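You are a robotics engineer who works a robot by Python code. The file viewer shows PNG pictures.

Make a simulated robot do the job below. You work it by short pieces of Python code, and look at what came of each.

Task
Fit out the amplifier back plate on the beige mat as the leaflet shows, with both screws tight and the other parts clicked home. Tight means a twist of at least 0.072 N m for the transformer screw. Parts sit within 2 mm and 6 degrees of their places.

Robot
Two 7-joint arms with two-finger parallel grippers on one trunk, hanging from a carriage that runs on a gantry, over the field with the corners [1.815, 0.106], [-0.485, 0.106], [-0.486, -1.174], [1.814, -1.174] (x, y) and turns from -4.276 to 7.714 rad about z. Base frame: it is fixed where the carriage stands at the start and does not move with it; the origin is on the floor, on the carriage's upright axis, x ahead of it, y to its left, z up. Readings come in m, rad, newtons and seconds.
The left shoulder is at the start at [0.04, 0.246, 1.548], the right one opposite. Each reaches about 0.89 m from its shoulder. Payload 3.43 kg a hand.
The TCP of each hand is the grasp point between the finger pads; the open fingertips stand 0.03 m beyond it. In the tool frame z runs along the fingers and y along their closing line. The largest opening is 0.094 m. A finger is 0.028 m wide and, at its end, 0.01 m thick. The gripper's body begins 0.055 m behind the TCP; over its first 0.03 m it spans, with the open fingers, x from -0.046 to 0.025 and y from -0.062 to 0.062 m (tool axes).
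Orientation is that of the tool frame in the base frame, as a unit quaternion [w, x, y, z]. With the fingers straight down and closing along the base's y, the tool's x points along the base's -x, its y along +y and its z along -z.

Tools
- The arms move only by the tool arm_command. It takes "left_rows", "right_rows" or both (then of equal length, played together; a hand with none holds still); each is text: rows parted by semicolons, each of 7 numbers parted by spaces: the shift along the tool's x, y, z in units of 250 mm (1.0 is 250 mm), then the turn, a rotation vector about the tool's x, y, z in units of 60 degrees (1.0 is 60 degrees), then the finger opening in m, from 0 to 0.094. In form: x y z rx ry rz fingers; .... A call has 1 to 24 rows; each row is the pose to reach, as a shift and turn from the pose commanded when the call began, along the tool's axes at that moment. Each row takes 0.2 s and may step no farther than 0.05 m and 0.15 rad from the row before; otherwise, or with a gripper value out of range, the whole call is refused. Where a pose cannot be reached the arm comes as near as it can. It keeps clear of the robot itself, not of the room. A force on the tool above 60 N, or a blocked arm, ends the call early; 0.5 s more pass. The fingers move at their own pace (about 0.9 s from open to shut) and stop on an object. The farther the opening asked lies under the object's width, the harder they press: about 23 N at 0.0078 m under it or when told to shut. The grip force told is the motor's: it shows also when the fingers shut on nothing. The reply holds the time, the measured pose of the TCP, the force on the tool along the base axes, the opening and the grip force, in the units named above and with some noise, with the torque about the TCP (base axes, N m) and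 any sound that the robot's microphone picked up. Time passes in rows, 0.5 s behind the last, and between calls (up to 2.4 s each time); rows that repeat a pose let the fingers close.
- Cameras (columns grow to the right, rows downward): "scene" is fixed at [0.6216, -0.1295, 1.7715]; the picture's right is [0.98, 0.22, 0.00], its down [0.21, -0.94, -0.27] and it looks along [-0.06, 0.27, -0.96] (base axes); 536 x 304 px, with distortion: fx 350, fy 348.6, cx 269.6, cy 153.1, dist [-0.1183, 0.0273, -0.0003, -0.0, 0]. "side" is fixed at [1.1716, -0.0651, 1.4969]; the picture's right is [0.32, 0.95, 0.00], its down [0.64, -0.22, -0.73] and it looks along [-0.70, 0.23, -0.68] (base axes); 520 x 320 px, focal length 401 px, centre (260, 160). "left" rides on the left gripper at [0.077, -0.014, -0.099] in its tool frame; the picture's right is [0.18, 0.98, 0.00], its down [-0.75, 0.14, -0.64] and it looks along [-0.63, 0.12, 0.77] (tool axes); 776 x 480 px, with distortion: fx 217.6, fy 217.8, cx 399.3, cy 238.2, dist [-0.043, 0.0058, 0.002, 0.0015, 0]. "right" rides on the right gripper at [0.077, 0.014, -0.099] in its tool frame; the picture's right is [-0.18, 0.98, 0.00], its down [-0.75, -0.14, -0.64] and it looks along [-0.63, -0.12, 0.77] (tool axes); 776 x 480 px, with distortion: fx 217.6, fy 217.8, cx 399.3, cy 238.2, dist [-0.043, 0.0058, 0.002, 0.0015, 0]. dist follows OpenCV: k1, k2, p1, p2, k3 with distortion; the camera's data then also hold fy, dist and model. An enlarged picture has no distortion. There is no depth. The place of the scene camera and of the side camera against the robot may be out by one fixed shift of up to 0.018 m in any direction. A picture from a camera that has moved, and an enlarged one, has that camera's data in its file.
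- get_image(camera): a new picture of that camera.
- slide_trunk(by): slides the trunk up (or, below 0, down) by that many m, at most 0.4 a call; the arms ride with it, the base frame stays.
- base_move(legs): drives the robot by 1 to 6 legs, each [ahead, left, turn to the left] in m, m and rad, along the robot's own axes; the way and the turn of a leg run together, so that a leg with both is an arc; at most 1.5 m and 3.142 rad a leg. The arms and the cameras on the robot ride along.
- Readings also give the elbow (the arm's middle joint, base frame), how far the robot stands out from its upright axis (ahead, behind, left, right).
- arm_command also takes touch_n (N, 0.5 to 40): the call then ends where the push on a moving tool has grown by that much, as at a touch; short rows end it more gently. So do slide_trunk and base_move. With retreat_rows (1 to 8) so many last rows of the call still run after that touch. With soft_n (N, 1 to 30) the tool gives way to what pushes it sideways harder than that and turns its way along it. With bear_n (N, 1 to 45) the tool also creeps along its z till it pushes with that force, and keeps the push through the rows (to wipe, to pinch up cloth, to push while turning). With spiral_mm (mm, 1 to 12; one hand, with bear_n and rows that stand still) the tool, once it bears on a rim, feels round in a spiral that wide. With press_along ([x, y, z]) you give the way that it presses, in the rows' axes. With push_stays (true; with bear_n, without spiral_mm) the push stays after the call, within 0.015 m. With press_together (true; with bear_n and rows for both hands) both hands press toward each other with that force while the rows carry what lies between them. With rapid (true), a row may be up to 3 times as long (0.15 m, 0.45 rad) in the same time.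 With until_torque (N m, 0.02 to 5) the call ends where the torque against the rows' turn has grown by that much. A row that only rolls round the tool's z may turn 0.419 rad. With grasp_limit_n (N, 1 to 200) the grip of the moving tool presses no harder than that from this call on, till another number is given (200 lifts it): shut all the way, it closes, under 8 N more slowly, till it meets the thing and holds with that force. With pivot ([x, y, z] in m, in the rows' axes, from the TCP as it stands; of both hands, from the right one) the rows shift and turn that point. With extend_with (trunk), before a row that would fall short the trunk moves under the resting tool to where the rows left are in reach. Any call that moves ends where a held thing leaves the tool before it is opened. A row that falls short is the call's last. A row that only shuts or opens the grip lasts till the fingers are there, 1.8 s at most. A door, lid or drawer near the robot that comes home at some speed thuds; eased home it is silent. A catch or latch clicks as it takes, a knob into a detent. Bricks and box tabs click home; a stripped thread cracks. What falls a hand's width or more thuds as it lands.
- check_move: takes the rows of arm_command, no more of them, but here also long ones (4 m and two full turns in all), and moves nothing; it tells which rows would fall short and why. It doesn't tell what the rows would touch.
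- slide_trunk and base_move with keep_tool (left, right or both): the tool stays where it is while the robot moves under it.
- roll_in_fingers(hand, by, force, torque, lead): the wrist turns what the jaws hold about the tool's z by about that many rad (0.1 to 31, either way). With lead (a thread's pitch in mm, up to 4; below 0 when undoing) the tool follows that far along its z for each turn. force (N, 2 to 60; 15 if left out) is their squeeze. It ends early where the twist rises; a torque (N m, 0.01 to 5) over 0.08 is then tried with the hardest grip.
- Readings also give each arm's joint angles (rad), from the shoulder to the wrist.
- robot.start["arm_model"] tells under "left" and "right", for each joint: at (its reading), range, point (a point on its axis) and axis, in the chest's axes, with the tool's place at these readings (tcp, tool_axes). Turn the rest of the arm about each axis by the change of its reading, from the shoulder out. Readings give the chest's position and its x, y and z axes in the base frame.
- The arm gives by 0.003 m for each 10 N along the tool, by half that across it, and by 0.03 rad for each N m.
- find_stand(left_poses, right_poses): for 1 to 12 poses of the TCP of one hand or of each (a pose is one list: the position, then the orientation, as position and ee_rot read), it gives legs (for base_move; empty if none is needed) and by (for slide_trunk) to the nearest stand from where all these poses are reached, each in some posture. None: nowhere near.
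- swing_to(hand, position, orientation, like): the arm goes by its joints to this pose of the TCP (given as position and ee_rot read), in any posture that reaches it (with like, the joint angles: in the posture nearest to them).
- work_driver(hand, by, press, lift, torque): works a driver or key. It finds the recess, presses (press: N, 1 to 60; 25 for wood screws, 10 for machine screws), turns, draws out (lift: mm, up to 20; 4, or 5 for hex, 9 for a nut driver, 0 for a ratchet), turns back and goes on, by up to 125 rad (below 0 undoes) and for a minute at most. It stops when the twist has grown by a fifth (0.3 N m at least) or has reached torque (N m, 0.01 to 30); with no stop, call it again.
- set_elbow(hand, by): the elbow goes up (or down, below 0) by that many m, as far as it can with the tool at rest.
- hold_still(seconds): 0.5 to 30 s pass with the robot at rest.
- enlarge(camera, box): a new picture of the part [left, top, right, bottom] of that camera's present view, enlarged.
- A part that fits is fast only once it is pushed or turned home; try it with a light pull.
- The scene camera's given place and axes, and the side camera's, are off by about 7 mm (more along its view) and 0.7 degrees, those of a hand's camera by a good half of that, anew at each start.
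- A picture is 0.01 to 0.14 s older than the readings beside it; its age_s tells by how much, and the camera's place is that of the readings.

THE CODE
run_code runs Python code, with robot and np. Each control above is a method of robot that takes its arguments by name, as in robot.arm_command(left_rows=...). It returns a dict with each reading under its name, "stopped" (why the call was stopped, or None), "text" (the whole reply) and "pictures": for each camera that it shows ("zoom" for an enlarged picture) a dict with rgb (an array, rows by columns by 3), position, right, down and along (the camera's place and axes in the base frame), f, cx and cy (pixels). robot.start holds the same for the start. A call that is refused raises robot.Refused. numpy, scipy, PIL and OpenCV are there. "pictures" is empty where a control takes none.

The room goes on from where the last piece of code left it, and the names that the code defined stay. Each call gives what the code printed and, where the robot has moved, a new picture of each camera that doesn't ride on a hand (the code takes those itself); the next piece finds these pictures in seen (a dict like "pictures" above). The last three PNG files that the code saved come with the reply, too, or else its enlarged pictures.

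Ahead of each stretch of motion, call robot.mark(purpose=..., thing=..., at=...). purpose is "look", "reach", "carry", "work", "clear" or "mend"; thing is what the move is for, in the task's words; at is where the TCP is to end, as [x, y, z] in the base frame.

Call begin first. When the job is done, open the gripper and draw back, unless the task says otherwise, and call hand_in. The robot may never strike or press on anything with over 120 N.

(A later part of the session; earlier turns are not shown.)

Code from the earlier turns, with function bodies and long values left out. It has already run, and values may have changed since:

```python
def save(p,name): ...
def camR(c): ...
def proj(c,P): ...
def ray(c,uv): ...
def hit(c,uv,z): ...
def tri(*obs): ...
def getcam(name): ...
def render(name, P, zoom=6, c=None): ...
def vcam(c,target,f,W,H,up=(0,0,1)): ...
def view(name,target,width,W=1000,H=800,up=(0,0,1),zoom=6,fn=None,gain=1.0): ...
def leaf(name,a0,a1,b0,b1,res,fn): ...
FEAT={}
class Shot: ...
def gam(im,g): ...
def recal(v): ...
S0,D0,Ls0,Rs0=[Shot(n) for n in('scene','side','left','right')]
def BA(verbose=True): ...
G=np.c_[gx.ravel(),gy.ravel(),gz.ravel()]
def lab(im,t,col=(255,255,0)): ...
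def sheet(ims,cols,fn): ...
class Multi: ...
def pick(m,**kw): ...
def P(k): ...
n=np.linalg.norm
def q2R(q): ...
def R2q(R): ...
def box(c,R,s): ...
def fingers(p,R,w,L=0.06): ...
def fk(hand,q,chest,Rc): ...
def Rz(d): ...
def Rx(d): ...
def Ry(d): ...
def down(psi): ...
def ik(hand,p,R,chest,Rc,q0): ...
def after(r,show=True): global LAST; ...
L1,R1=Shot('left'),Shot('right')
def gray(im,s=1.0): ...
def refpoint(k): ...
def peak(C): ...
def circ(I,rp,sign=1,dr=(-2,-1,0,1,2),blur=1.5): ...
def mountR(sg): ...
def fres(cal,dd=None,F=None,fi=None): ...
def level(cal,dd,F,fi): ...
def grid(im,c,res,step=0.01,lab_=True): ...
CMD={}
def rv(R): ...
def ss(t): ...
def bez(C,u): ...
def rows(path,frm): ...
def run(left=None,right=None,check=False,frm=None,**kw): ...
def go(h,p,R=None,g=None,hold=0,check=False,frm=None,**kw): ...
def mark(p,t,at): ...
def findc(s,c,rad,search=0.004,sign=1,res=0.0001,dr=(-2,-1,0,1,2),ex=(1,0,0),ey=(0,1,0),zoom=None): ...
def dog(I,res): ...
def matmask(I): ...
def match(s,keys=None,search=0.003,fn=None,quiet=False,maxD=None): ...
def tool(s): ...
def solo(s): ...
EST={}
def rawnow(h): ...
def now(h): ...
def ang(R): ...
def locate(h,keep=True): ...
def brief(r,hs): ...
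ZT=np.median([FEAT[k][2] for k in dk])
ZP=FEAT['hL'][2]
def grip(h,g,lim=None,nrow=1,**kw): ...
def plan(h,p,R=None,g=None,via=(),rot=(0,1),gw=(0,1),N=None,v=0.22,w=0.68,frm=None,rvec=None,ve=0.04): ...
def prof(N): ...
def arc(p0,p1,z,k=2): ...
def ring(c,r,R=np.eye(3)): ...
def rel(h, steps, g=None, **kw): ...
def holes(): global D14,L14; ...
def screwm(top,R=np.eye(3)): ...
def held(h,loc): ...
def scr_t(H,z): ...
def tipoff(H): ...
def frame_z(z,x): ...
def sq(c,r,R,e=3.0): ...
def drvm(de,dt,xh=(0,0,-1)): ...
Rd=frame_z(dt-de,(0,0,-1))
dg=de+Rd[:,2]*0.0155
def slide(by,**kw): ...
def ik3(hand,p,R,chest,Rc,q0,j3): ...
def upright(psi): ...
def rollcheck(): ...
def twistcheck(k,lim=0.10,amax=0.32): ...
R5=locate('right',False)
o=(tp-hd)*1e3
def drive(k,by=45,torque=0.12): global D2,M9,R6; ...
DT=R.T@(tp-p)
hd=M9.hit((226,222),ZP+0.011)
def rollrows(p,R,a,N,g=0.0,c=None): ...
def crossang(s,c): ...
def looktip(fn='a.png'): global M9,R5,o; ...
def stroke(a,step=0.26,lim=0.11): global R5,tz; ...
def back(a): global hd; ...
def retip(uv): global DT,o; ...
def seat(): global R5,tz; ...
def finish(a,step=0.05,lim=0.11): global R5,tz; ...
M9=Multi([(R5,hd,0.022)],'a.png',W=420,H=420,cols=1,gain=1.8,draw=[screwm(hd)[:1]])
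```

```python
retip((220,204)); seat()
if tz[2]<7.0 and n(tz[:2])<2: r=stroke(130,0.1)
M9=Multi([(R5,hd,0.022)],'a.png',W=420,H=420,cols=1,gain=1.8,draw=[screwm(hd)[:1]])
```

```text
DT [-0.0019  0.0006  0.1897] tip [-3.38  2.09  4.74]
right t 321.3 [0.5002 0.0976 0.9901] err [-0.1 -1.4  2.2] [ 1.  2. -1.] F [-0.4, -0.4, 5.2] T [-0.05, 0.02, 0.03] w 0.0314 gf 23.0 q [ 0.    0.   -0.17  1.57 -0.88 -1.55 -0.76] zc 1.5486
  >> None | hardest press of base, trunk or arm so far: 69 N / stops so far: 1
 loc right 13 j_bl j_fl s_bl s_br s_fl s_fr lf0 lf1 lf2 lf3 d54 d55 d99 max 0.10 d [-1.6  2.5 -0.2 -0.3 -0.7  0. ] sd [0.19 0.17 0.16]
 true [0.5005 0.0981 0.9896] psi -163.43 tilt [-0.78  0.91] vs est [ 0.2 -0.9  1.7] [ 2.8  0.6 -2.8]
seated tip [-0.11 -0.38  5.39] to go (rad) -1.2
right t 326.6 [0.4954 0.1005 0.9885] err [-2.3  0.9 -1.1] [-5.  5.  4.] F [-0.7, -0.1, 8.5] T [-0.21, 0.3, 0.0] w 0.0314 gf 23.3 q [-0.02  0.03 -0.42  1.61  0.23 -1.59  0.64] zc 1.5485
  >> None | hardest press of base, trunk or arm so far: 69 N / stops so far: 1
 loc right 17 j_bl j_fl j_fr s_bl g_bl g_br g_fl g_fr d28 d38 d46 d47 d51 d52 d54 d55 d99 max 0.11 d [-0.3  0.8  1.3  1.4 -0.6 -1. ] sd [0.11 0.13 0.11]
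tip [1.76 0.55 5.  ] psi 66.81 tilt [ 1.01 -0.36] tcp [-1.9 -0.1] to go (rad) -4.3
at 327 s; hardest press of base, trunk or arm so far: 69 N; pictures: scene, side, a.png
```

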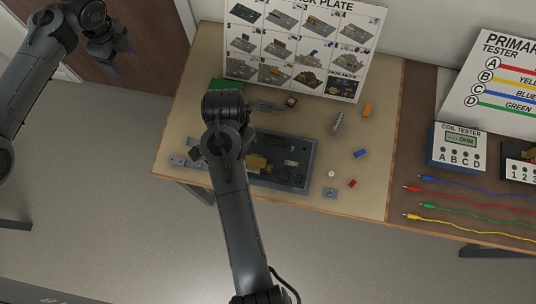

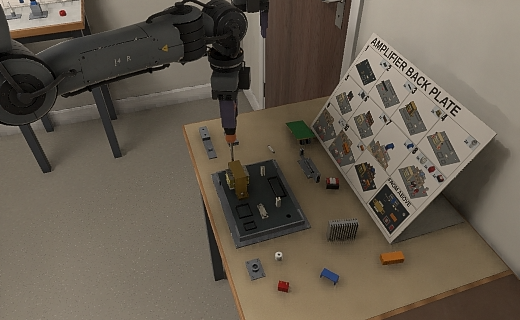

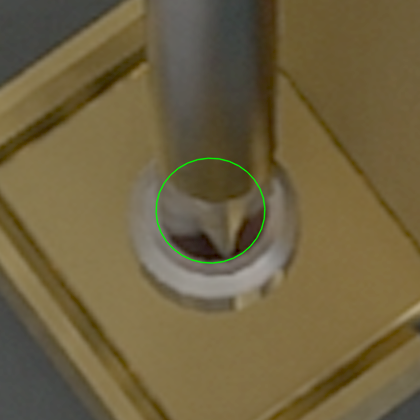

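```python
r=finish(95,0.1)
M9=Multi([(R5,hd,0.022)],'a.png',W=420,H=420,cols=1,gain=1.8,draw=[screwm(hd)[:1]])
```

```text
right t 330.6 [0.4956 0.0999 0.9892] err [ 1.  -0.2  0. ] [  8. -10.  -3.] F [0.2, 0.7, 8.4] T [0.02, -0.12, 0.0] w 0.0314 gf 23.3 q [ 0.05 -0.02 -0.53  1.51  1.03 -1.58  1.61] zc 1.5485
  >> None | hardest press of base, trunk or arm so far: 69 N / stops so far: 1
 loc right 23 j_bl j_br j_fl hG s_br s_fl s_fr g_bl g_br b_r lf4 lf5 lf6 d2 d26 d28 d38 d42 d44 d46 d47 d54 d99 max 0.19 d [-1.   0.5  0.2  0.7 -0.8 -0. ] sd [0.09 0.11 0.11]
tip [ 1.34 -2.12  4.74] psi -28.34 tilt [ 0.04 -0.53] tcp [-0.9  0.2]
at 331 s; hardest press of base, trunk or arm so far: 69 N; pictures: scene, side, a.png
```

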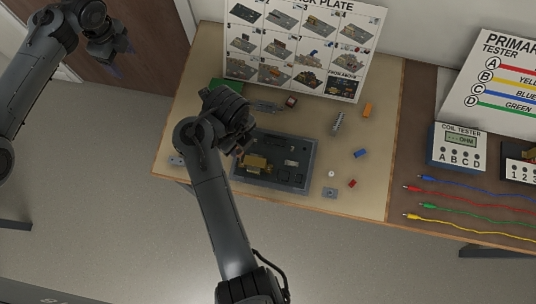

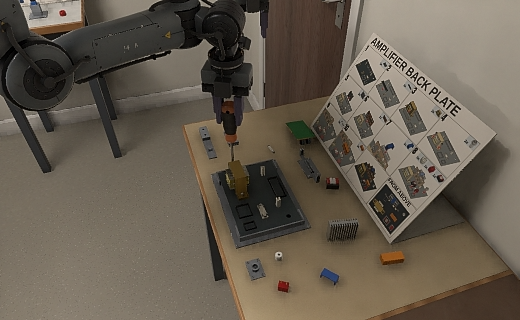

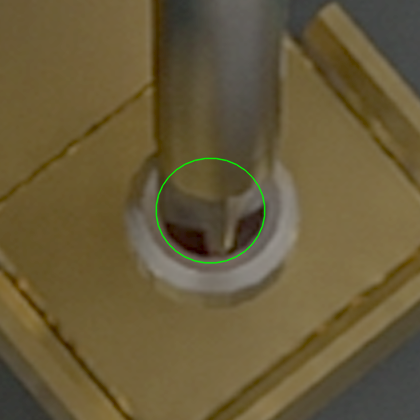

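```python
back(270); looktip()
```

```text
right t 334.6 [0.4968 0.0981 0.9952] err [ 2.3 -2.  -1. ] [ 3. -4. -1.] F [-0.2, 0.3, -1.2] T [0.02, 0.01, 0.02] w 0.0314 gf 23.3 q [ 0.05 -0.02 -0.14  1.53 -1.16 -1.57 -1.3 ] zc 1.5485
  >> None | hardest press of base, trunk or arm so far: 69 N / stops so far: 1
 loc right 11 j_bl j_fr g_fl b_l b_r d47 d51 d53 d54 d55 d99 max 0.13 d [-2.8  0.5  0.1 -1.4  0.   0.4] sd [0.17 0.25 0.1 ]
tip [-2.19 -0.96  2.29] tcp [ 0.5 -1.4]
at 335 s; hardest press of base, trunk or arm so far: 69 N; pictures: scene, side, a.png
```

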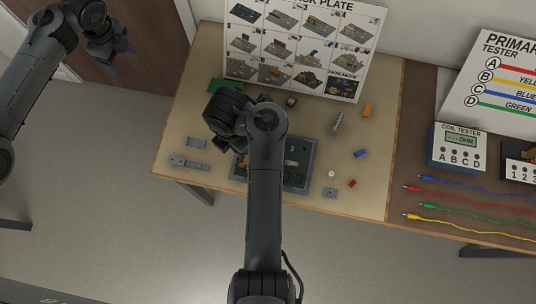

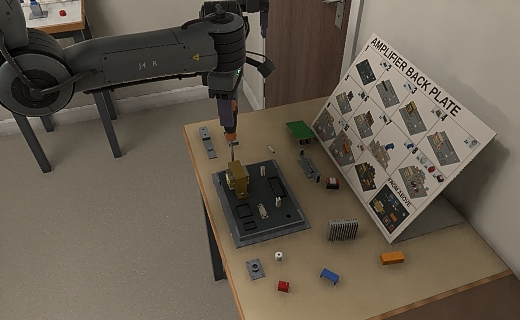

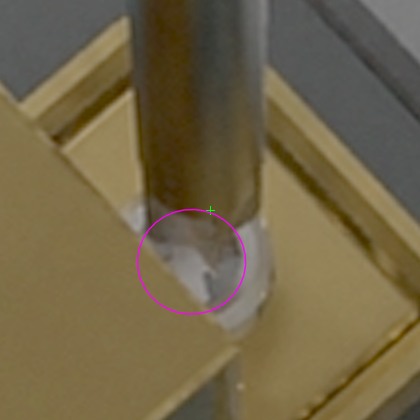

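```python
retip((203,240)); seat()
if tz[2]<6.5 and n(tz[:2])<2:
    r=stroke(135,0.1)
    if not r['stopped']: r=finish(130,0.1)
M9=Multi([(R5,hd,0.022)],'a.png',W=420,H=420,cols=1,gain=1.8,draw=[screwm(hd)[:1]])
```

```text
DT [-0.0005  0.0013  0.1897] tip [-0.83  0.01  2.29]
right t 336.0 [0.4968 0.0978 0.989 ] err [-0.9 -0.9  1.7] [-6.  2. -4.] F [-0.9, -1.1, 4.7] T [-0.24, 0.1, -0.01] w 0.0314 gf 23.2 q [ 0.06  0.   -0.16  1.51 -1.14 -1.54 -1.29] zc 1.5486
  >> None | hardest press of base, trunk or arm so far: 69 N / stops so far: 1
 loc right 11 j_bl j_fr g_fl b_l b_r d47 d51 d53 d54 d55 d99 max 0.08 d [-2.5  0.4  0.1  0.  -1.2 -0.4] sd [0.17 0.24 0.1 ]
 true [0.4976 0.099  0.9889] psi -118.52 tilt [-0.66  0.53] vs est [-0.1  0.3  1.7] [-3.8 -0.2 -4.7]
seated tip [ 0.01 -0.61  4.7 ] to go (rad) -6.7
right t 341.2 [0.4951 0.1007 0.9897] err [-1.7  0.9  0.7] [-1.  3. 10.] F [0.0, -0.8, 8.2] T [-0.19, 0.02, -0.02] w 0.0314 gf 23.1 q [-0.04  0.02 -0.36  1.62  0.   -1.58  0.12] zc 1.5485
  >> None | hardest press of base, trunk or arm so far: 69 N / stops so far: 1
 loc right 27 j_fl j_fr hG g_bl g_br g_fl g_fr b_l b_r lf5 lf6 d0 d2 d26 d28 d31 d38 d42 d44 d46 d47 d51 d52 d53 d54 d55 d99 max 0.13 d [-0.7  2.   0.5 -0.1 -1.1  0.1] sd [0.11 0.09 0.07]
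tip [ 0.79 -0.35  4.36] psi 106.99 tilt [0.76 0.01] tcp [-0.5 -0.2] to go (rad) -9.3
right t 343.5 [0.495  0.1015 0.9888] err [-1.   1.6  0.2] [  -7.   -6. 1530.] F [-0.9, -0.2, -0.1] T [0.02, 0.0, -0.01] w 0.0314 gf 23.3 q [-0.01  0.02 -0.44  1.6   0.35 -1.59  0.58] zc 1.5483
  >> stopped in row 9 (right hand): the torque grew by the amount asked; the commanded pose is now the measured one | hardest press of base, trunk or arm so far: 69 N / stops so far: 1 / stopped in row 9 (right hand): the torque grew by the amount asked; the commanded pose is now the measured one
 loc right 20 j_bl j_fl j_fr s_bl s_fl g_bl g_br g_fl g_fr lf0 d26 d28 d38 d46 d47 d51 d52 d54 d55 d99 max 0.10 d [-1.5  1.9  0.3  0.1 -0.8 -0.8] sd [0.1 0.1 0.1]
tip [ 0.55 -0.4   4.29] psi 64.64 tilt [ 1.03 -0.68] tcp [-2.   1.1]
at 343 s; hardest press of base, trunk or arm so far: 69 N; pictures: scene, side, a.png
```

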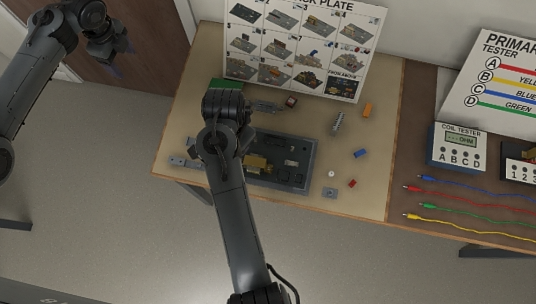

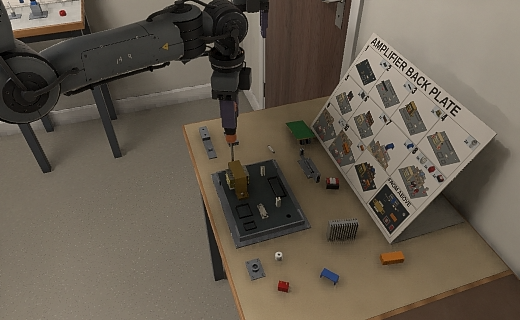

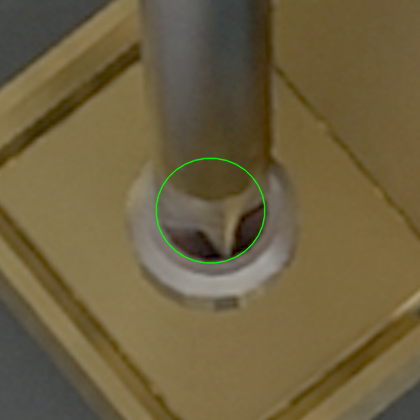

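```python
r=twistcheck('hL',0.11,0.4); EST.pop('right')
R5=locate('right',False); print((held('right',DT)-FEAT['hL'])*1e3)
M9=Multi([(R5,hd,0.022)],'a.png',W=420,H=420,cols=1,gain=1.8,draw=[screwm(hd)[:1]])
```

```text
right t 345.3 [0.4947 0.1013 0.9885] err [-0.2 -0.6 -0. ] [  1.  -0. 357.] F [0.0, 0.1, 0.1] T [0.0, 0.02, 0.04] w 0.0314 gf 23.4 q [-0.01  0.02 -0.44  1.59  0.37 -1.59  0.6 ] zc 1.5483
  >> stopped in row 7 (right hand): the torque grew by the amount asked; the commanded pose is now the measured one | hardest press of base, trunk or arm so far: 69 N / stops so far: 1 / stopped in row 7 (right hand): the torque grew by the amount asked; the commanded pose is now the measured one
turned [ 0.0006 -0.     -0.0426]
 loc right 19 j_bl j_fl j_fr s_bl s_fl g_bl g_br g_fl g_fr lf0 d26 d28 d46 d47 d51 d52 d54 d55 d99 max 0.08 d [-0.  -0.2  1.   0.4 -0.1 -0.7] sd [0.11 0.1  0.1 ]
[ 0.2795 -0.1945  4.2472]
at 345 s; hardest press of base, trunk or arm so far: 69 N; pictures: scene, side, a.png
```

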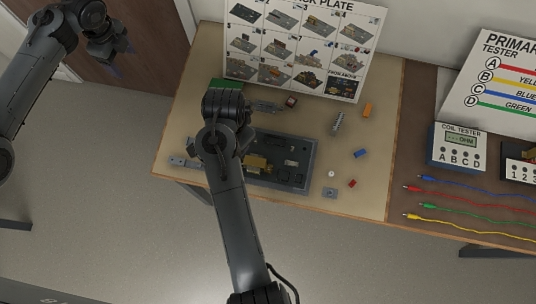

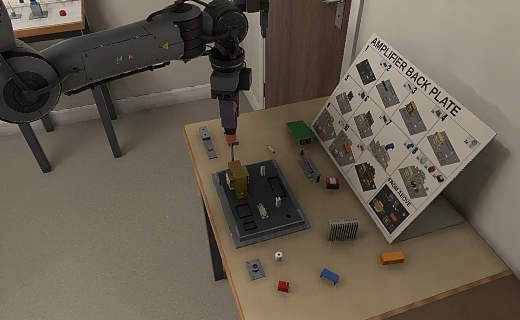

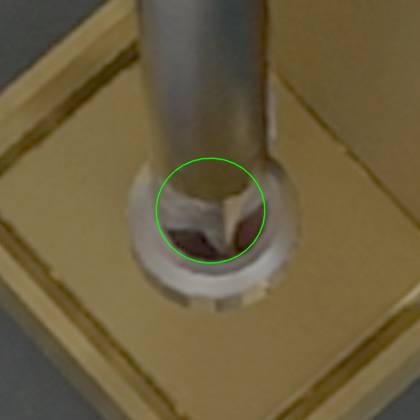

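```python
B4=np.array([P(k) for k in('bd_fl','bd_fr','bd_br','bd_bl')]); bc=B4.mean(0); cB=B4[1]+B4[2]-B4[0]-B4[3]; uB=B4[2]+B4[3]-B4[0]-B4[1]; print(B4,n(cB)/2,n(uB)/2)
cB/=n(cB); uB-=cB*(uB@cB); uB/=n(uB); nB=np.cross(uB,cB); print(cB,uB,nB)
Rpick=frame_z(nB,cB); gpick=bc+cB*0.034-nB*(0.031-0.008)
ch=np.array([0.512,-0.222,1.398]); Rc=Rz(92.8)
def hand_poses(cen,th,yaw=0):
    n_=Rz(yaw)@np.array([np.sin(np.radians(th)),0,-np.cos(np.radians(th))]); c_=Rz(yaw)@np.array([0,-1.,0]); u_=np.cross(c_,n_)
    return (cen+c_*0.034-n_*0.023,frame_z(n_,c_)),(cen+u_*(0.0257+0.031-0.0055),frame_z(-u_,c_))
tests=[('pick','left',gpick,Rpick),('drv','right',dg,Rd),('hs','right',[.74,.27,.84],down(167)),('hs2','right',[.572,.184,.856],down(90)),('bd2','right',[.572,.168,.88],down(0)),('sw','right',[.662,.09,.85],down(90)),('term','right',[.595,.32,.82],down(70)),('cover','right',[.82,.34,.82],down(82)),('fuse','left',[.633,.128,.83],down(0))]
for th,yaw in((45,0),(35,-20),(45,-25)):
    a,b=hand_poses(np.array([0.49,0.22,0.90]),th,yaw); tests+=[('ho%d'%th,'left',*a),('ho%d'%th,'right',*b)]
for nm,h,p,R in tests:
    q,e=ik(h,np.array(p),R,ch,Rc,np.array([0.1,0.15,-0.2,1.4,0,-1.4,0])); print(nm,h,np.round(q,2),round(e,3))
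```

```text
[[0.3333 0.2996 0.7855]
 [0.4379 0.2914 0.8081]
 [0.4423 0.3421 0.8087]
 [0.3373 0.351  0.7854]] 0.1076107373300303 0.051223386854806874
[ 0.9736 -0.0799  0.2139] [0.0808 0.9967 0.0045] [ 0.2135 -0.0129 -0.9769]
pick left [ 0.43 -0.27  0.02  0.93  0.19 -1.37  1.36] 0.0
drv right [-0.58  0.18  0.06  1.24  0.13  0.83  0.29] 0.0
hs right [ 0.2   0.05  0.1   1.34 -0.73 -1.53 -0.68] 0.0
hs2 right [ 0.02 -0.   -0.48  1.6   0.21 -1.62  0.32] 0.0
bd2 right [ 0.07  0.07 -0.68  1.67  0.76 -1.71  1.54] 0.0
sw right [-0.32  0.12 -0.34  1.92  0.2  -1.58  0.2 ] 0.0
term right [ 0.4  -0.12 -0.24  0.99  0.1  -1.4   0.57] 0.0
cover right [ 0.4   0.08  0.16  1.   -0.07 -1.41  0.08] 0.0
fuse left [ 0.25 -0.22 -0.85  1.14 -0.42 -1.46 -0.33] 0.0
ho45 left [ 0.16 -0.4  -0.02  1.45  1.47 -1.96 -1.42] 0.036
ho45 right [ 0.41  0.44 -0.65  1.53 -1.18 -0.29  1.95] 0.0
ho35 left [ 0.13 -0.38 -0.07  1.5   0.73 -1.91 -0.97] 0.0
ho35 right [-0.02  0.22 -0.21  1.69 -1.04 -0.46  1.76] 0.0
ho45 left [ 0.23 -0.4   0.08  1.36  0.75 -2.01 -1.15] 0.042
ho45 right [-0.03  0.12 -0.19  1.78 -1.07 -0.78  1.84] 0.0
at 345 s; hardest press of base, trunk or arm so far: 69 N; pictures: none, as the robot has not moved
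```

```python
for nm,h,p,R in tests:
    if nm[:2] in('ho','pi'):
        out=[]
        for seed in([0.1,0.6,-0.3,1.4,0,-1.4,0],[0.1,0.3,-0.3,1.4,-1,-1.0,1.0],[0.3,0.3,-0.3,1.2,1,-1.2,0]):
            q,e=ik(h,np.array(p),R,ch,Rc,np.array(seed)); out.append('%s %.2f'%(np.round(q,2),e))
        print(nm,h,' | '.join(out))
SH=np.array([0.115,0.075,-0.15]); p0,R_=now('right'); t1=dg+[0,0,0.022]-SH
pr_=plan('right',t1,Rd,via=[p0+[-0.002,0,0.06],p0+[-0.002,0,0.09],p0+[0,0,0.09],p0+[0.04,0,0.08],t1+[-0.05,0.02,0.04]],rot=(0.17,0.97))
pl_=plan('left',gpick-nB*0.06-SH,Rpick,0.060,rvec=rv(Rpick@now('left')[1].T),N=len(pr_)); print(rv(Rpick@now('left')[1].T),now('left')[0],gpick-nB*0.06-SH)
print(np.array([np.r_[p,p+R@DT] for p,R,_ in pr_])); run(right=pr_,check=True)
```

```text
pick left [ 0.43 -0.27  0.01  0.93  0.16 -1.37  1.38] 0.00 | [ 0.46 -0.15 -0.05  0.89 -0.44 -1.34  1.98] 0.00 | [ 0.46 -0.32  0.06  0.89  0.43 -1.34  1.11] 0.00
ho45 left [ 0.41  0.44 -0.74  1.53 -1.15 -0.26  1.89] 0.00 | [ 0.4   0.43 -0.72  1.53 -1.16 -0.27  1.88] 0.00 | [ 0.16 -0.4  -0.02  1.45  1.47 -1.96 -1.42] 0.04
ho45 right [ 0.43  0.46 -0.69  1.54 -1.15 -0.27  1.96] 0.00 | [ 0.42  0.45 -0.67  1.54 -1.17 -0.28  1.96] 0.00 | [ 0.22 -0.4   0.03  1.46  1.47 -1.95 -1.36] 0.02
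ho35 left [ 0.14 -0.37 -0.08  1.5   0.76 -1.92 -0.98] 0.00 | [ 0.79  0.44 -1.15  1.39 -1.24 -0.1   1.85] 0.00 | [ 0.16 -0.34 -0.12  1.47  0.89 -1.94 -1.07] 0.00
ho35 right [-0.    0.28 -0.28  1.7  -0.99 -0.42  1.8 ] 0.00 | [-0.01  0.26 -0.25  1.7  -1.01 -0.44  1.78] 0.00 | [ 0.04  0.38 -0.4   1.72 -0.89 -0.36  1.88] 0.00
ho45 left [ 0.23 -0.4   0.08  1.36  0.75 -2.01 -1.15] 0.04 | [ 0.83  0.42 -1.21  1.22 -1.24  0.16  1.66] 0.00 | [ 0.23 -0.4   0.08  1.36  0.75 -2.01 -1.15] 0.04
ho45 right [-0.01  0.19 -0.26  1.78 -1.03 -0.74  1.89] 0.00 | [-0.    0.2  -0.27  1.78 -1.03 -0.73  1.9 ] 0.00 | [ 0.02  0.26 -0.34  1.79 -0.98 -0.69  1.95] 0.00
[ 0.3339 -0.0209 -3.1139] [0.1559 0.253  1.002 ] [0.2881 0.2444 1.0353]
[[ 0.494   0.1014  0.994   0.4964  0.1002  0.8043]
 [ 0.4935  0.1014  1.0108  0.496   0.1002  0.8211]
 [ 0.4939  0.1013  1.0429  0.4963  0.1     0.8532]
 [ 0.5088  0.0975  1.0644  0.5154  0.115   0.8756]
 [ 0.5326  0.0897  1.0624  0.5439  0.1311  0.8776]
 [ 0.5557  0.0813  1.0564  0.5706  0.1459  0.8786]
 [ 0.5783  0.0726  1.0491  0.5959  0.1595  0.8814]
 [ 0.6006  0.0636  1.0413  0.6197  0.1714  0.8863]
 [ 0.6227  0.0544  1.033   0.6422  0.1814  0.8935]
 [ 0.6445  0.045   1.0244  0.6635  0.1892  0.9025]
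 [ 0.6662  0.0356  1.0155  0.6834  0.1944  0.9132]
 [ 0.6877  0.026   1.0062  0.7021  0.197   0.9251]
 [ 0.709   0.0165  0.9964  0.7195  0.1966  0.9378]
 [ 0.7284  0.0078  0.9867  0.7346  0.1938  0.9496]
 [ 0.7425  0.0015  0.9789  0.745   0.1901  0.958 ]
 [ 0.7526 -0.0028  0.9726  0.7524  0.1866  0.9625]
 [ 0.7583 -0.0052  0.9685  0.7581  0.1842  0.9584]
 [ 0.7603 -0.006   0.967   0.7601  0.1834  0.9569]]
18 rows: every row is in reach
at 345 s; hardest press of base, trunk or arm so far: 69 N; pictures: scene, side
```

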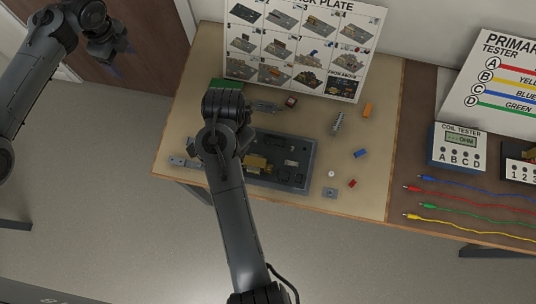

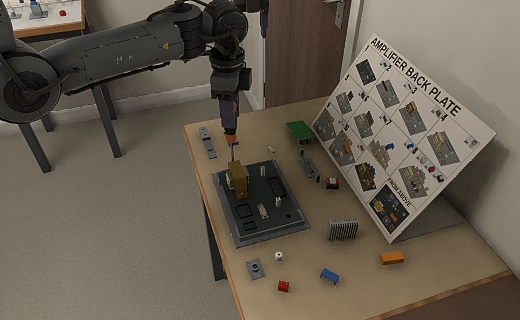

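```python
mark('carry','screwdriver',dg)
r=run(right=pr_); assert not r['stopped']
hdg=np.radians(92.8); leg=Rz(-92.8)@SH
r=after(robot.base_move(legs=[[float(leg[0]),float(leg[1]),0.0]]),False); EST.clear(); CMD.clear(); brief(r,['left','right']); print(r['robot x, y, heading'])
S4=Shot('scene',False); D4=Shot('side',False); L26=locate('left'); S4.cover(G,6)
a=FEAT['hL']+[0.0001,-0.0002,.0092]; b=FEAT['hR']+[0.0002,-0.0002,.0092]
M9=Multi([(S4,b,0.025),(D4,b,0.025),(S4,a,0.025),(L26,a,0.025)],'b.png',W=380,H=380,cols=4,gain=1.6,draw=[screwm(a)[:1]+screwm(b)[:1]])
```

```text
right t 349.4 [ 0.7599 -0.0084  0.9671] err [-0.4 -2.3  0.1] [-7.  0. -1.] F [0.6, -0.8, -1.1] T [-0.04, -0.04, -0.02] w 0.0314 gf 22.8 q [-0.35  0.6  -0.93  1.13  1.26  0.36  1.06] zc 1.5487
  >> None | hardest press of base, trunk or arm so far: 69 N / stops so far: 1
left t 350.9 [0.2688 0.3287 1.0019]  F [0.8, 0.4, 0.7] T [0.0, 0.0, -0.04] w 0.0641 gf 0.0 q [ 0.46  0.03 -0.05  1.02 -0.47 -1.46 -1.22] zc 1.5482
right t 350.9 [0.8726 0.0655 0.9679]  F [0.7, 0.4, 0.0] T [-0.06, 0.01, 0.02] w 0.0314 gf 22.7 q [-0.35  0.6  -0.93  1.13  1.26  0.36  1.06] zc 1.5482
  >> None | hardest press of base, trunk or arm so far: 69 N / stops so far: 1
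[0.5044, -0.2278, 1.619]
 loc left 14 j_fl s_bl s_br s_fl s_fr b_l b_r lf1 lf3 d47 d51 d53 d54 d99 max 0.13 d [-0.  -1.3  1.2  0.5 -0.6 -1. ] sd [0.21 0.24 0.19]
 true [0.2679 0.3285 1.0022] psi -5.41 tilt [-0.07 -0.01] vs est [-0.9 -0.2  0.3] [ 0.6 -0.2  1.7]
at 351 s; hardest press of base, trunk or arm so far: 69 N; pictures: scene, side, b.png
```

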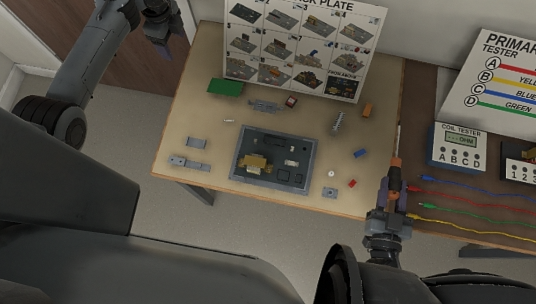

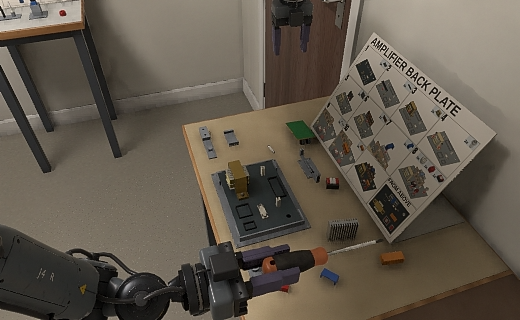

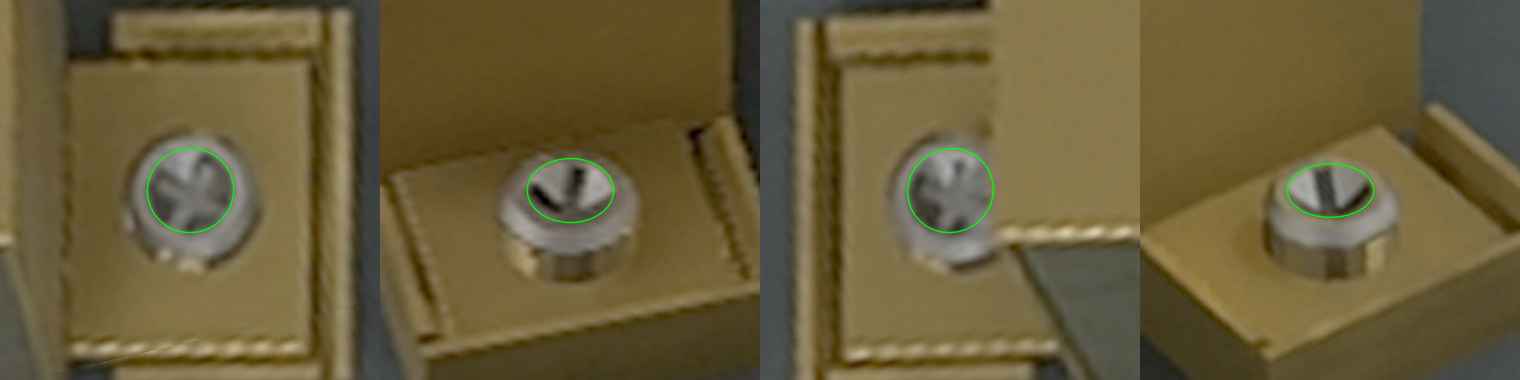

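```python
D4.cover(G,6)
r=slide(-0.15); EST.clear()
p,R=now('right'); t2=np.array([0.8745,0.067,0.7975])
r=go('right',t2,Rd,v=0.03,ve=0.012)
r=rel('right',[(0,0,-0.8),(0,0,-1.6),(0,0,-2.4),(0,0,-3.2),(0,0,-4.0)],touch_n=2.5)
D5=Shot('side',False); p,R=rawnow('right')
a=D5.view([0.87,0.16,0.79],0.22,800,350); save(a,'a.png')
cs=[0.5725,0.183,ZP+0.004]
M10=Multi([(R1,cs,0.135,(0,1,0)),(Ls0,cs,0.135,(0,1,0)),(Rs0,cs,0.135,(0,1,0))],'b.png',W=1500,H=520,cols=1,gain=2.0)
```

```text
left t 353.3 [0.2679 0.3287 0.8521] err [-0.   0.2 -0.7] [-2.  0. -2.] F [0.5, -0.1, 0.2] T [0.01, 0.0, 0.0] w 0.0641 gf 0.0 q [ 0.46  0.03 -0.05  1.02 -0.47 -1.46 -1.22] zc 1.3988
right t 353.3 [0.8728 0.0663 0.8178] err [ 0.2  0.8 -0.7] [-0.  0.  1.] F [-0.2, 0.2, -2.3] T [-0.03, 0.01, -0.02] w 0.0314 gf 22.7 q [-0.35  0.6  -0.93  1.13  1.26  0.36  1.05] zc 1.3988
  >> None | hardest press of base, trunk or arm so far: 69 N / stops so far: 1
right t 354.8 [0.8735 0.0651 0.7978] err [-1.  -1.9  0.3] [ 3.  1. -4.] F [0.7, 0.4, -1.1] T [-0.07, 0.03, 0.02] w 0.0314 gf 22.9 q [-0.34  0.5  -0.83  1.    1.22  0.48  1.09] zc 1.3984
  >> None | hardest press of base, trunk or arm so far: 69 N / stops so far: 1
right t 355.9 [0.8735 0.0648 0.7974] err [-1.  -2.2  3.9] [ 2.  2. -4.] F [0.3, -0.5, 0.6] T [-0.03, 0.0, 0.01] w 0.0314 gf 22.8 q [-0.34  0.5  -0.83  1.    1.22  0.48  1.09] zc 1.3984
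  >> stopped in row 3 (right hand): the force on the tool changed by as much as was asked; the commanded pose now lies on the row's line, as far along as the tool got | hardest press of base, trunk or arm so far: 69 N / stops so far: 1 / stopped in row 3 (right hand): the force on the tool changed by as much as was asked; the commanded pose now lies on the row's line, as far along as the tool got
at 356 s; hardest press of base, trunk or arm so far: 69 N; pictures: scene, side, a.png, b.png
```

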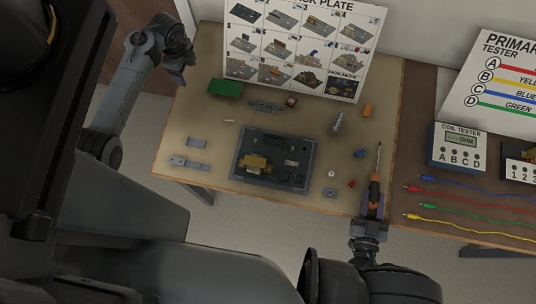

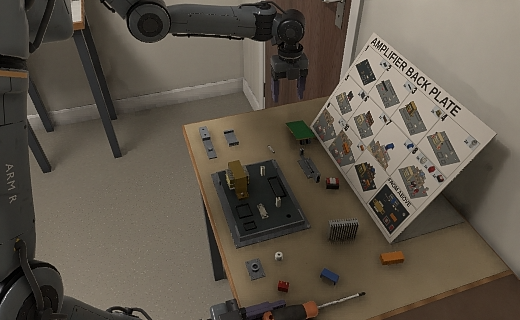

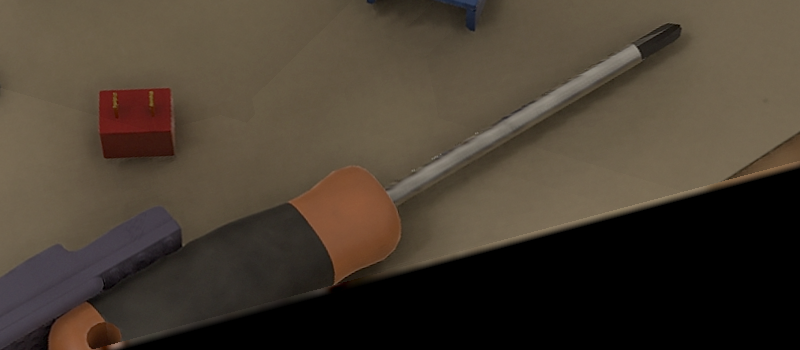

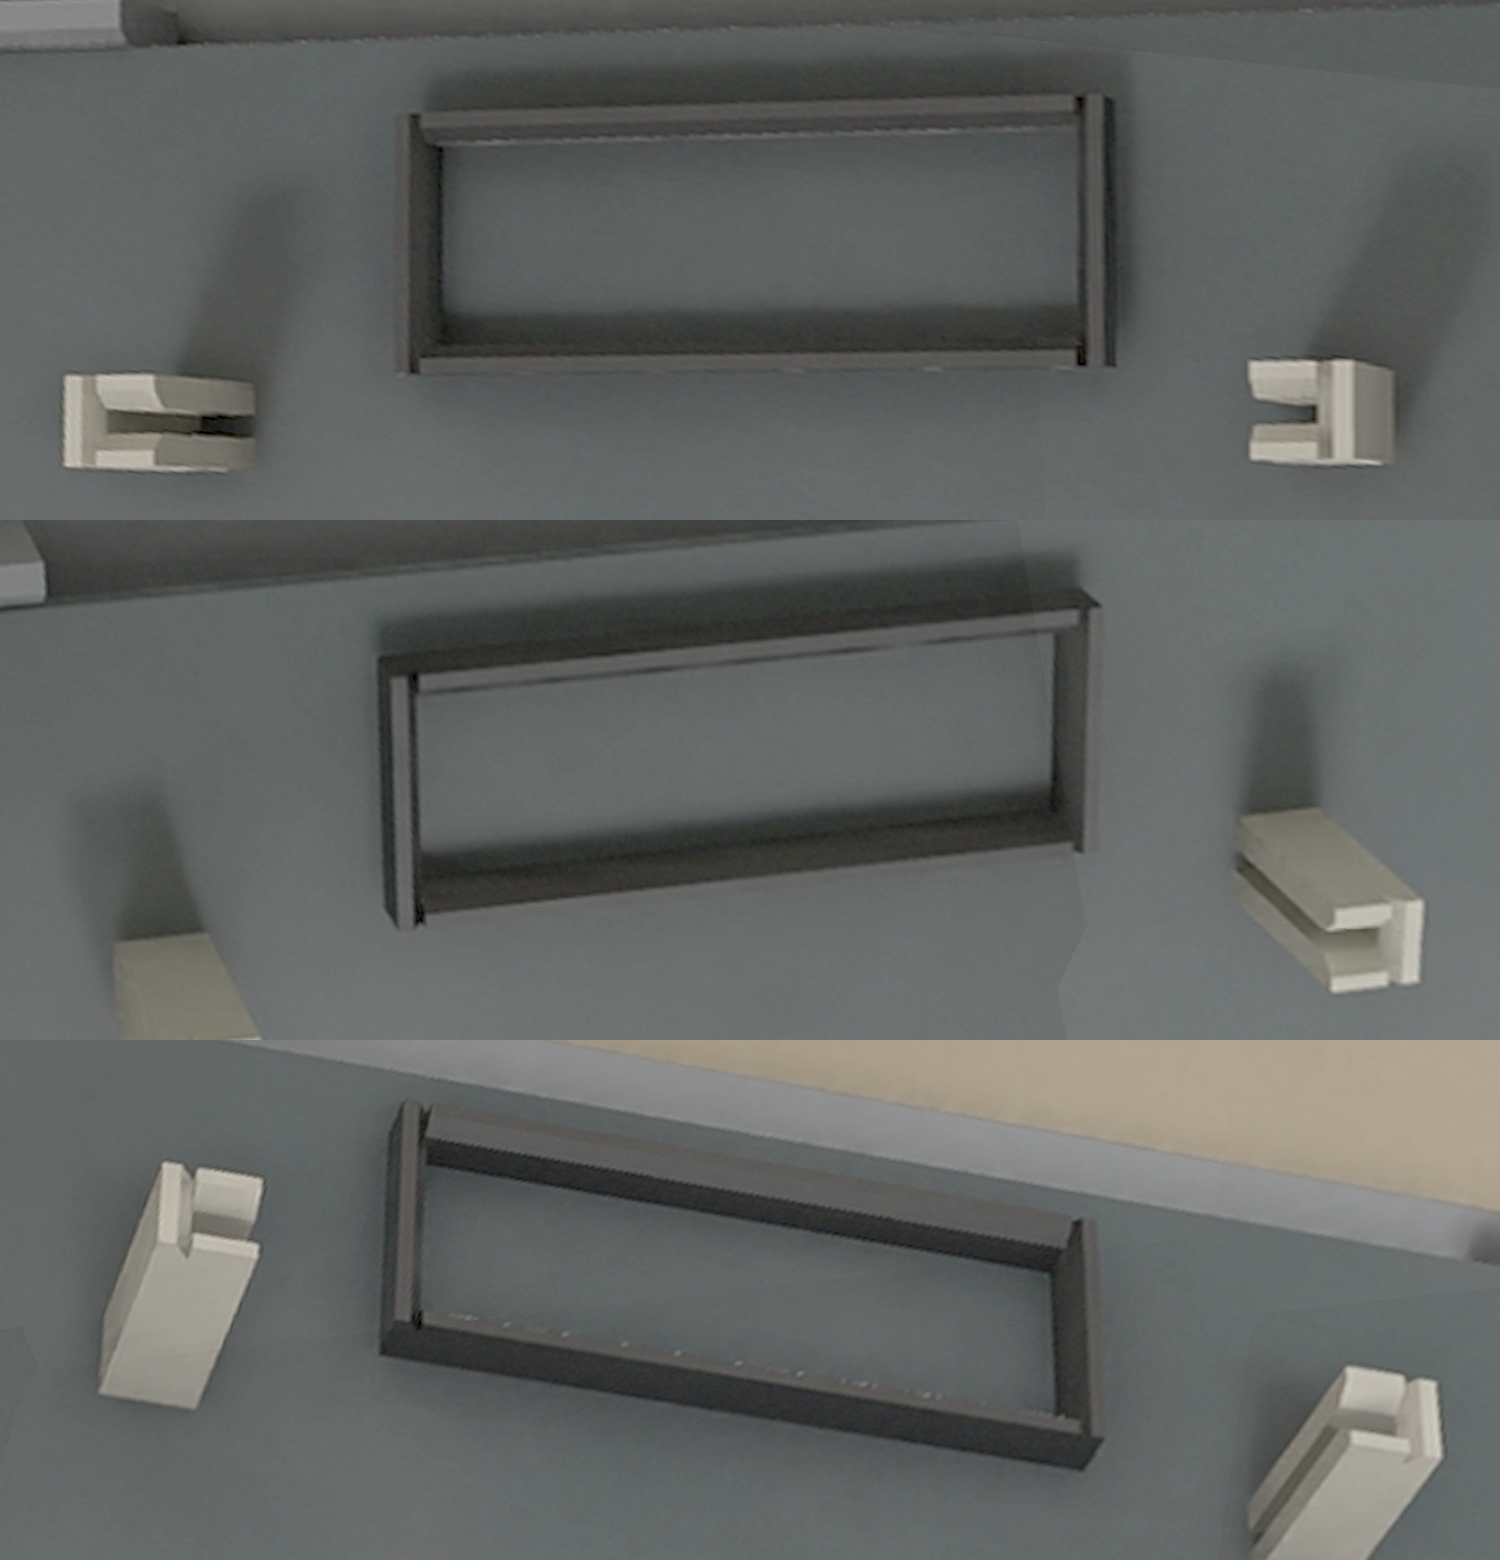

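```python
mark('clear','screwdriver',now('right')[0]+[0,0,0.05])
r=grip('right',0.046)
pick(M10,hf_bl=[(396,116),(391,677),(403,1101)],hf_br=[(1104,95),(1102,607),(1096,1222)],hf_fr=[(1104,366),(1097,852),(1104,1438)],hf_fl=[(396,374),(397,929),(394,1320)],
 pl_bl=[(64,377),(162,1163)],pl_fl=[(64,466),(159,1240)],pl_br=[(156,376),(263,1178)],pl_fr=[(156,465),(258,1256)],
 pr_bl=[(1250,361),(1334,909),(1346,1366)],pr_fl=[(1251,459),(1332,992),(1351,1443)],pr_br=[(1354,360),(1423,899),(1436,1381)],pr_fr=[(1355,459),(1419,982),(1443,1458)])
def rect(pre):
    C=np.array([P(pre+k) for k in('_fl','_fr','_br','_bl')]); a=(C[1]+C[2]-C[0]-C[3])/2; b=(C[2]+C[3]-C[0]-C[1])/2
    yaw=np.degrees(np.angle((a[0]+1j*a[1])*n(a)+(b[0]+1j*b[1])*n(b)/1j)); print(pre,C.mean(0),'size %.1f x %.1f yaw %.2f  over plate %.1f over mat %.1f'%(n(a)*1e3,n(b)*1e3,yaw,(C[:,2].mean()-ZP)*1e3,(C[:,2].mean()-ZT)*1e3)); return C.mean(0),yaw,n(a),n(b)
HF=rect('hf'); PL=rect('pl'); PR=rect('pr'); print((PL[0]+PR[0])/2)
cs=[0.637,0.107,ZP+0.004]
M11=Multi([(Ls0,cs,0.085,(0,1,0)),(Rs0,cs,0.085,(0,1,0))],'b.png',W=780,H=760,cols=2,gain=2.0)
cs=[0.634,0.131,ZP+0.005]
M12=Multi([(R1,cs,0.05,(0,1,0)),(Rs0,cs,0.05,(0,1,0)),(Ls0,cs,0.05,(0,1,0)),(D0,cs,0.05)],'c.png',W=700,H=450,cols=2,gain=1.1)
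```

```text
right t 356.6 [0.8734 0.0648 0.7974] err [-0.  -0.1 -0. ] [0. 0. 0.] F [0.2, 0.3, 0.6] T [0.01, -0.02, 0.05] w 0.0463 gf 0.0 q [-0.34  0.5  -0.83  1.    1.22  0.48  1.09] zc 1.3984
  >> None | left_mean force: [-0.37, -0.08, 0.07] / right_mean force: [0.19, -0.05, 0.09] / hardest press of base, trunk or arm so far: 69 N / stops so far: 1
hf_bl [0.5394 0.1968 0.8004] [0.1, 0.1, 0.0]
hf_br [0.6053 0.1969 0.8005] [0.1, 0.1, 0.1]
hf_fr [0.6053 0.1731 0.8006] [0.0, 0.0, 0.0]
hf_fl [0.5394 0.1731 0.8003] [0.1, 0.1, 0.1]
pl_bl [0.5148 0.1723 0.8188] [0.0, 0.0]
pl_fl [0.515  0.1644 0.819 ] [0.0, 0.0]
pl_br [0.5235 0.1724 0.8189] [0.1, 0.1]
pl_fr [0.5235 0.1645 0.8188] [0.1, 0.1]
pr_bl [0.6213 0.1726 0.8187] [0.0, 0.1, 0.1]
pr_fl [0.6213 0.1645 0.8187] [0.0, 0.0, 0.0]
pr_br [0.6299 0.1726 0.8187] [0.0, 0.0, 0.0]
pr_fr [0.6299 0.1645 0.8188] [0.0, 0.1, 0.1]
hf [0.5723 0.185  0.8004] size 65.9 x 23.7 yaw 0.04  over plate 5.9 over mat 21.6
pl [0.5192 0.1684 0.8189] size 8.6 x 7.9 yaw 0.69  over plate 24.3 over mat 40.0
pr [0.6256 0.1686 0.8187] size 8.6 x 8.1 yaw 0.06  over plate 24.2 over mat 39.9
[0.5724 0.1685 0.8188]
at 357 s; hardest press of base, trunk or arm so far: 69 N; pictures: scene, side, b.png, c.png
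```

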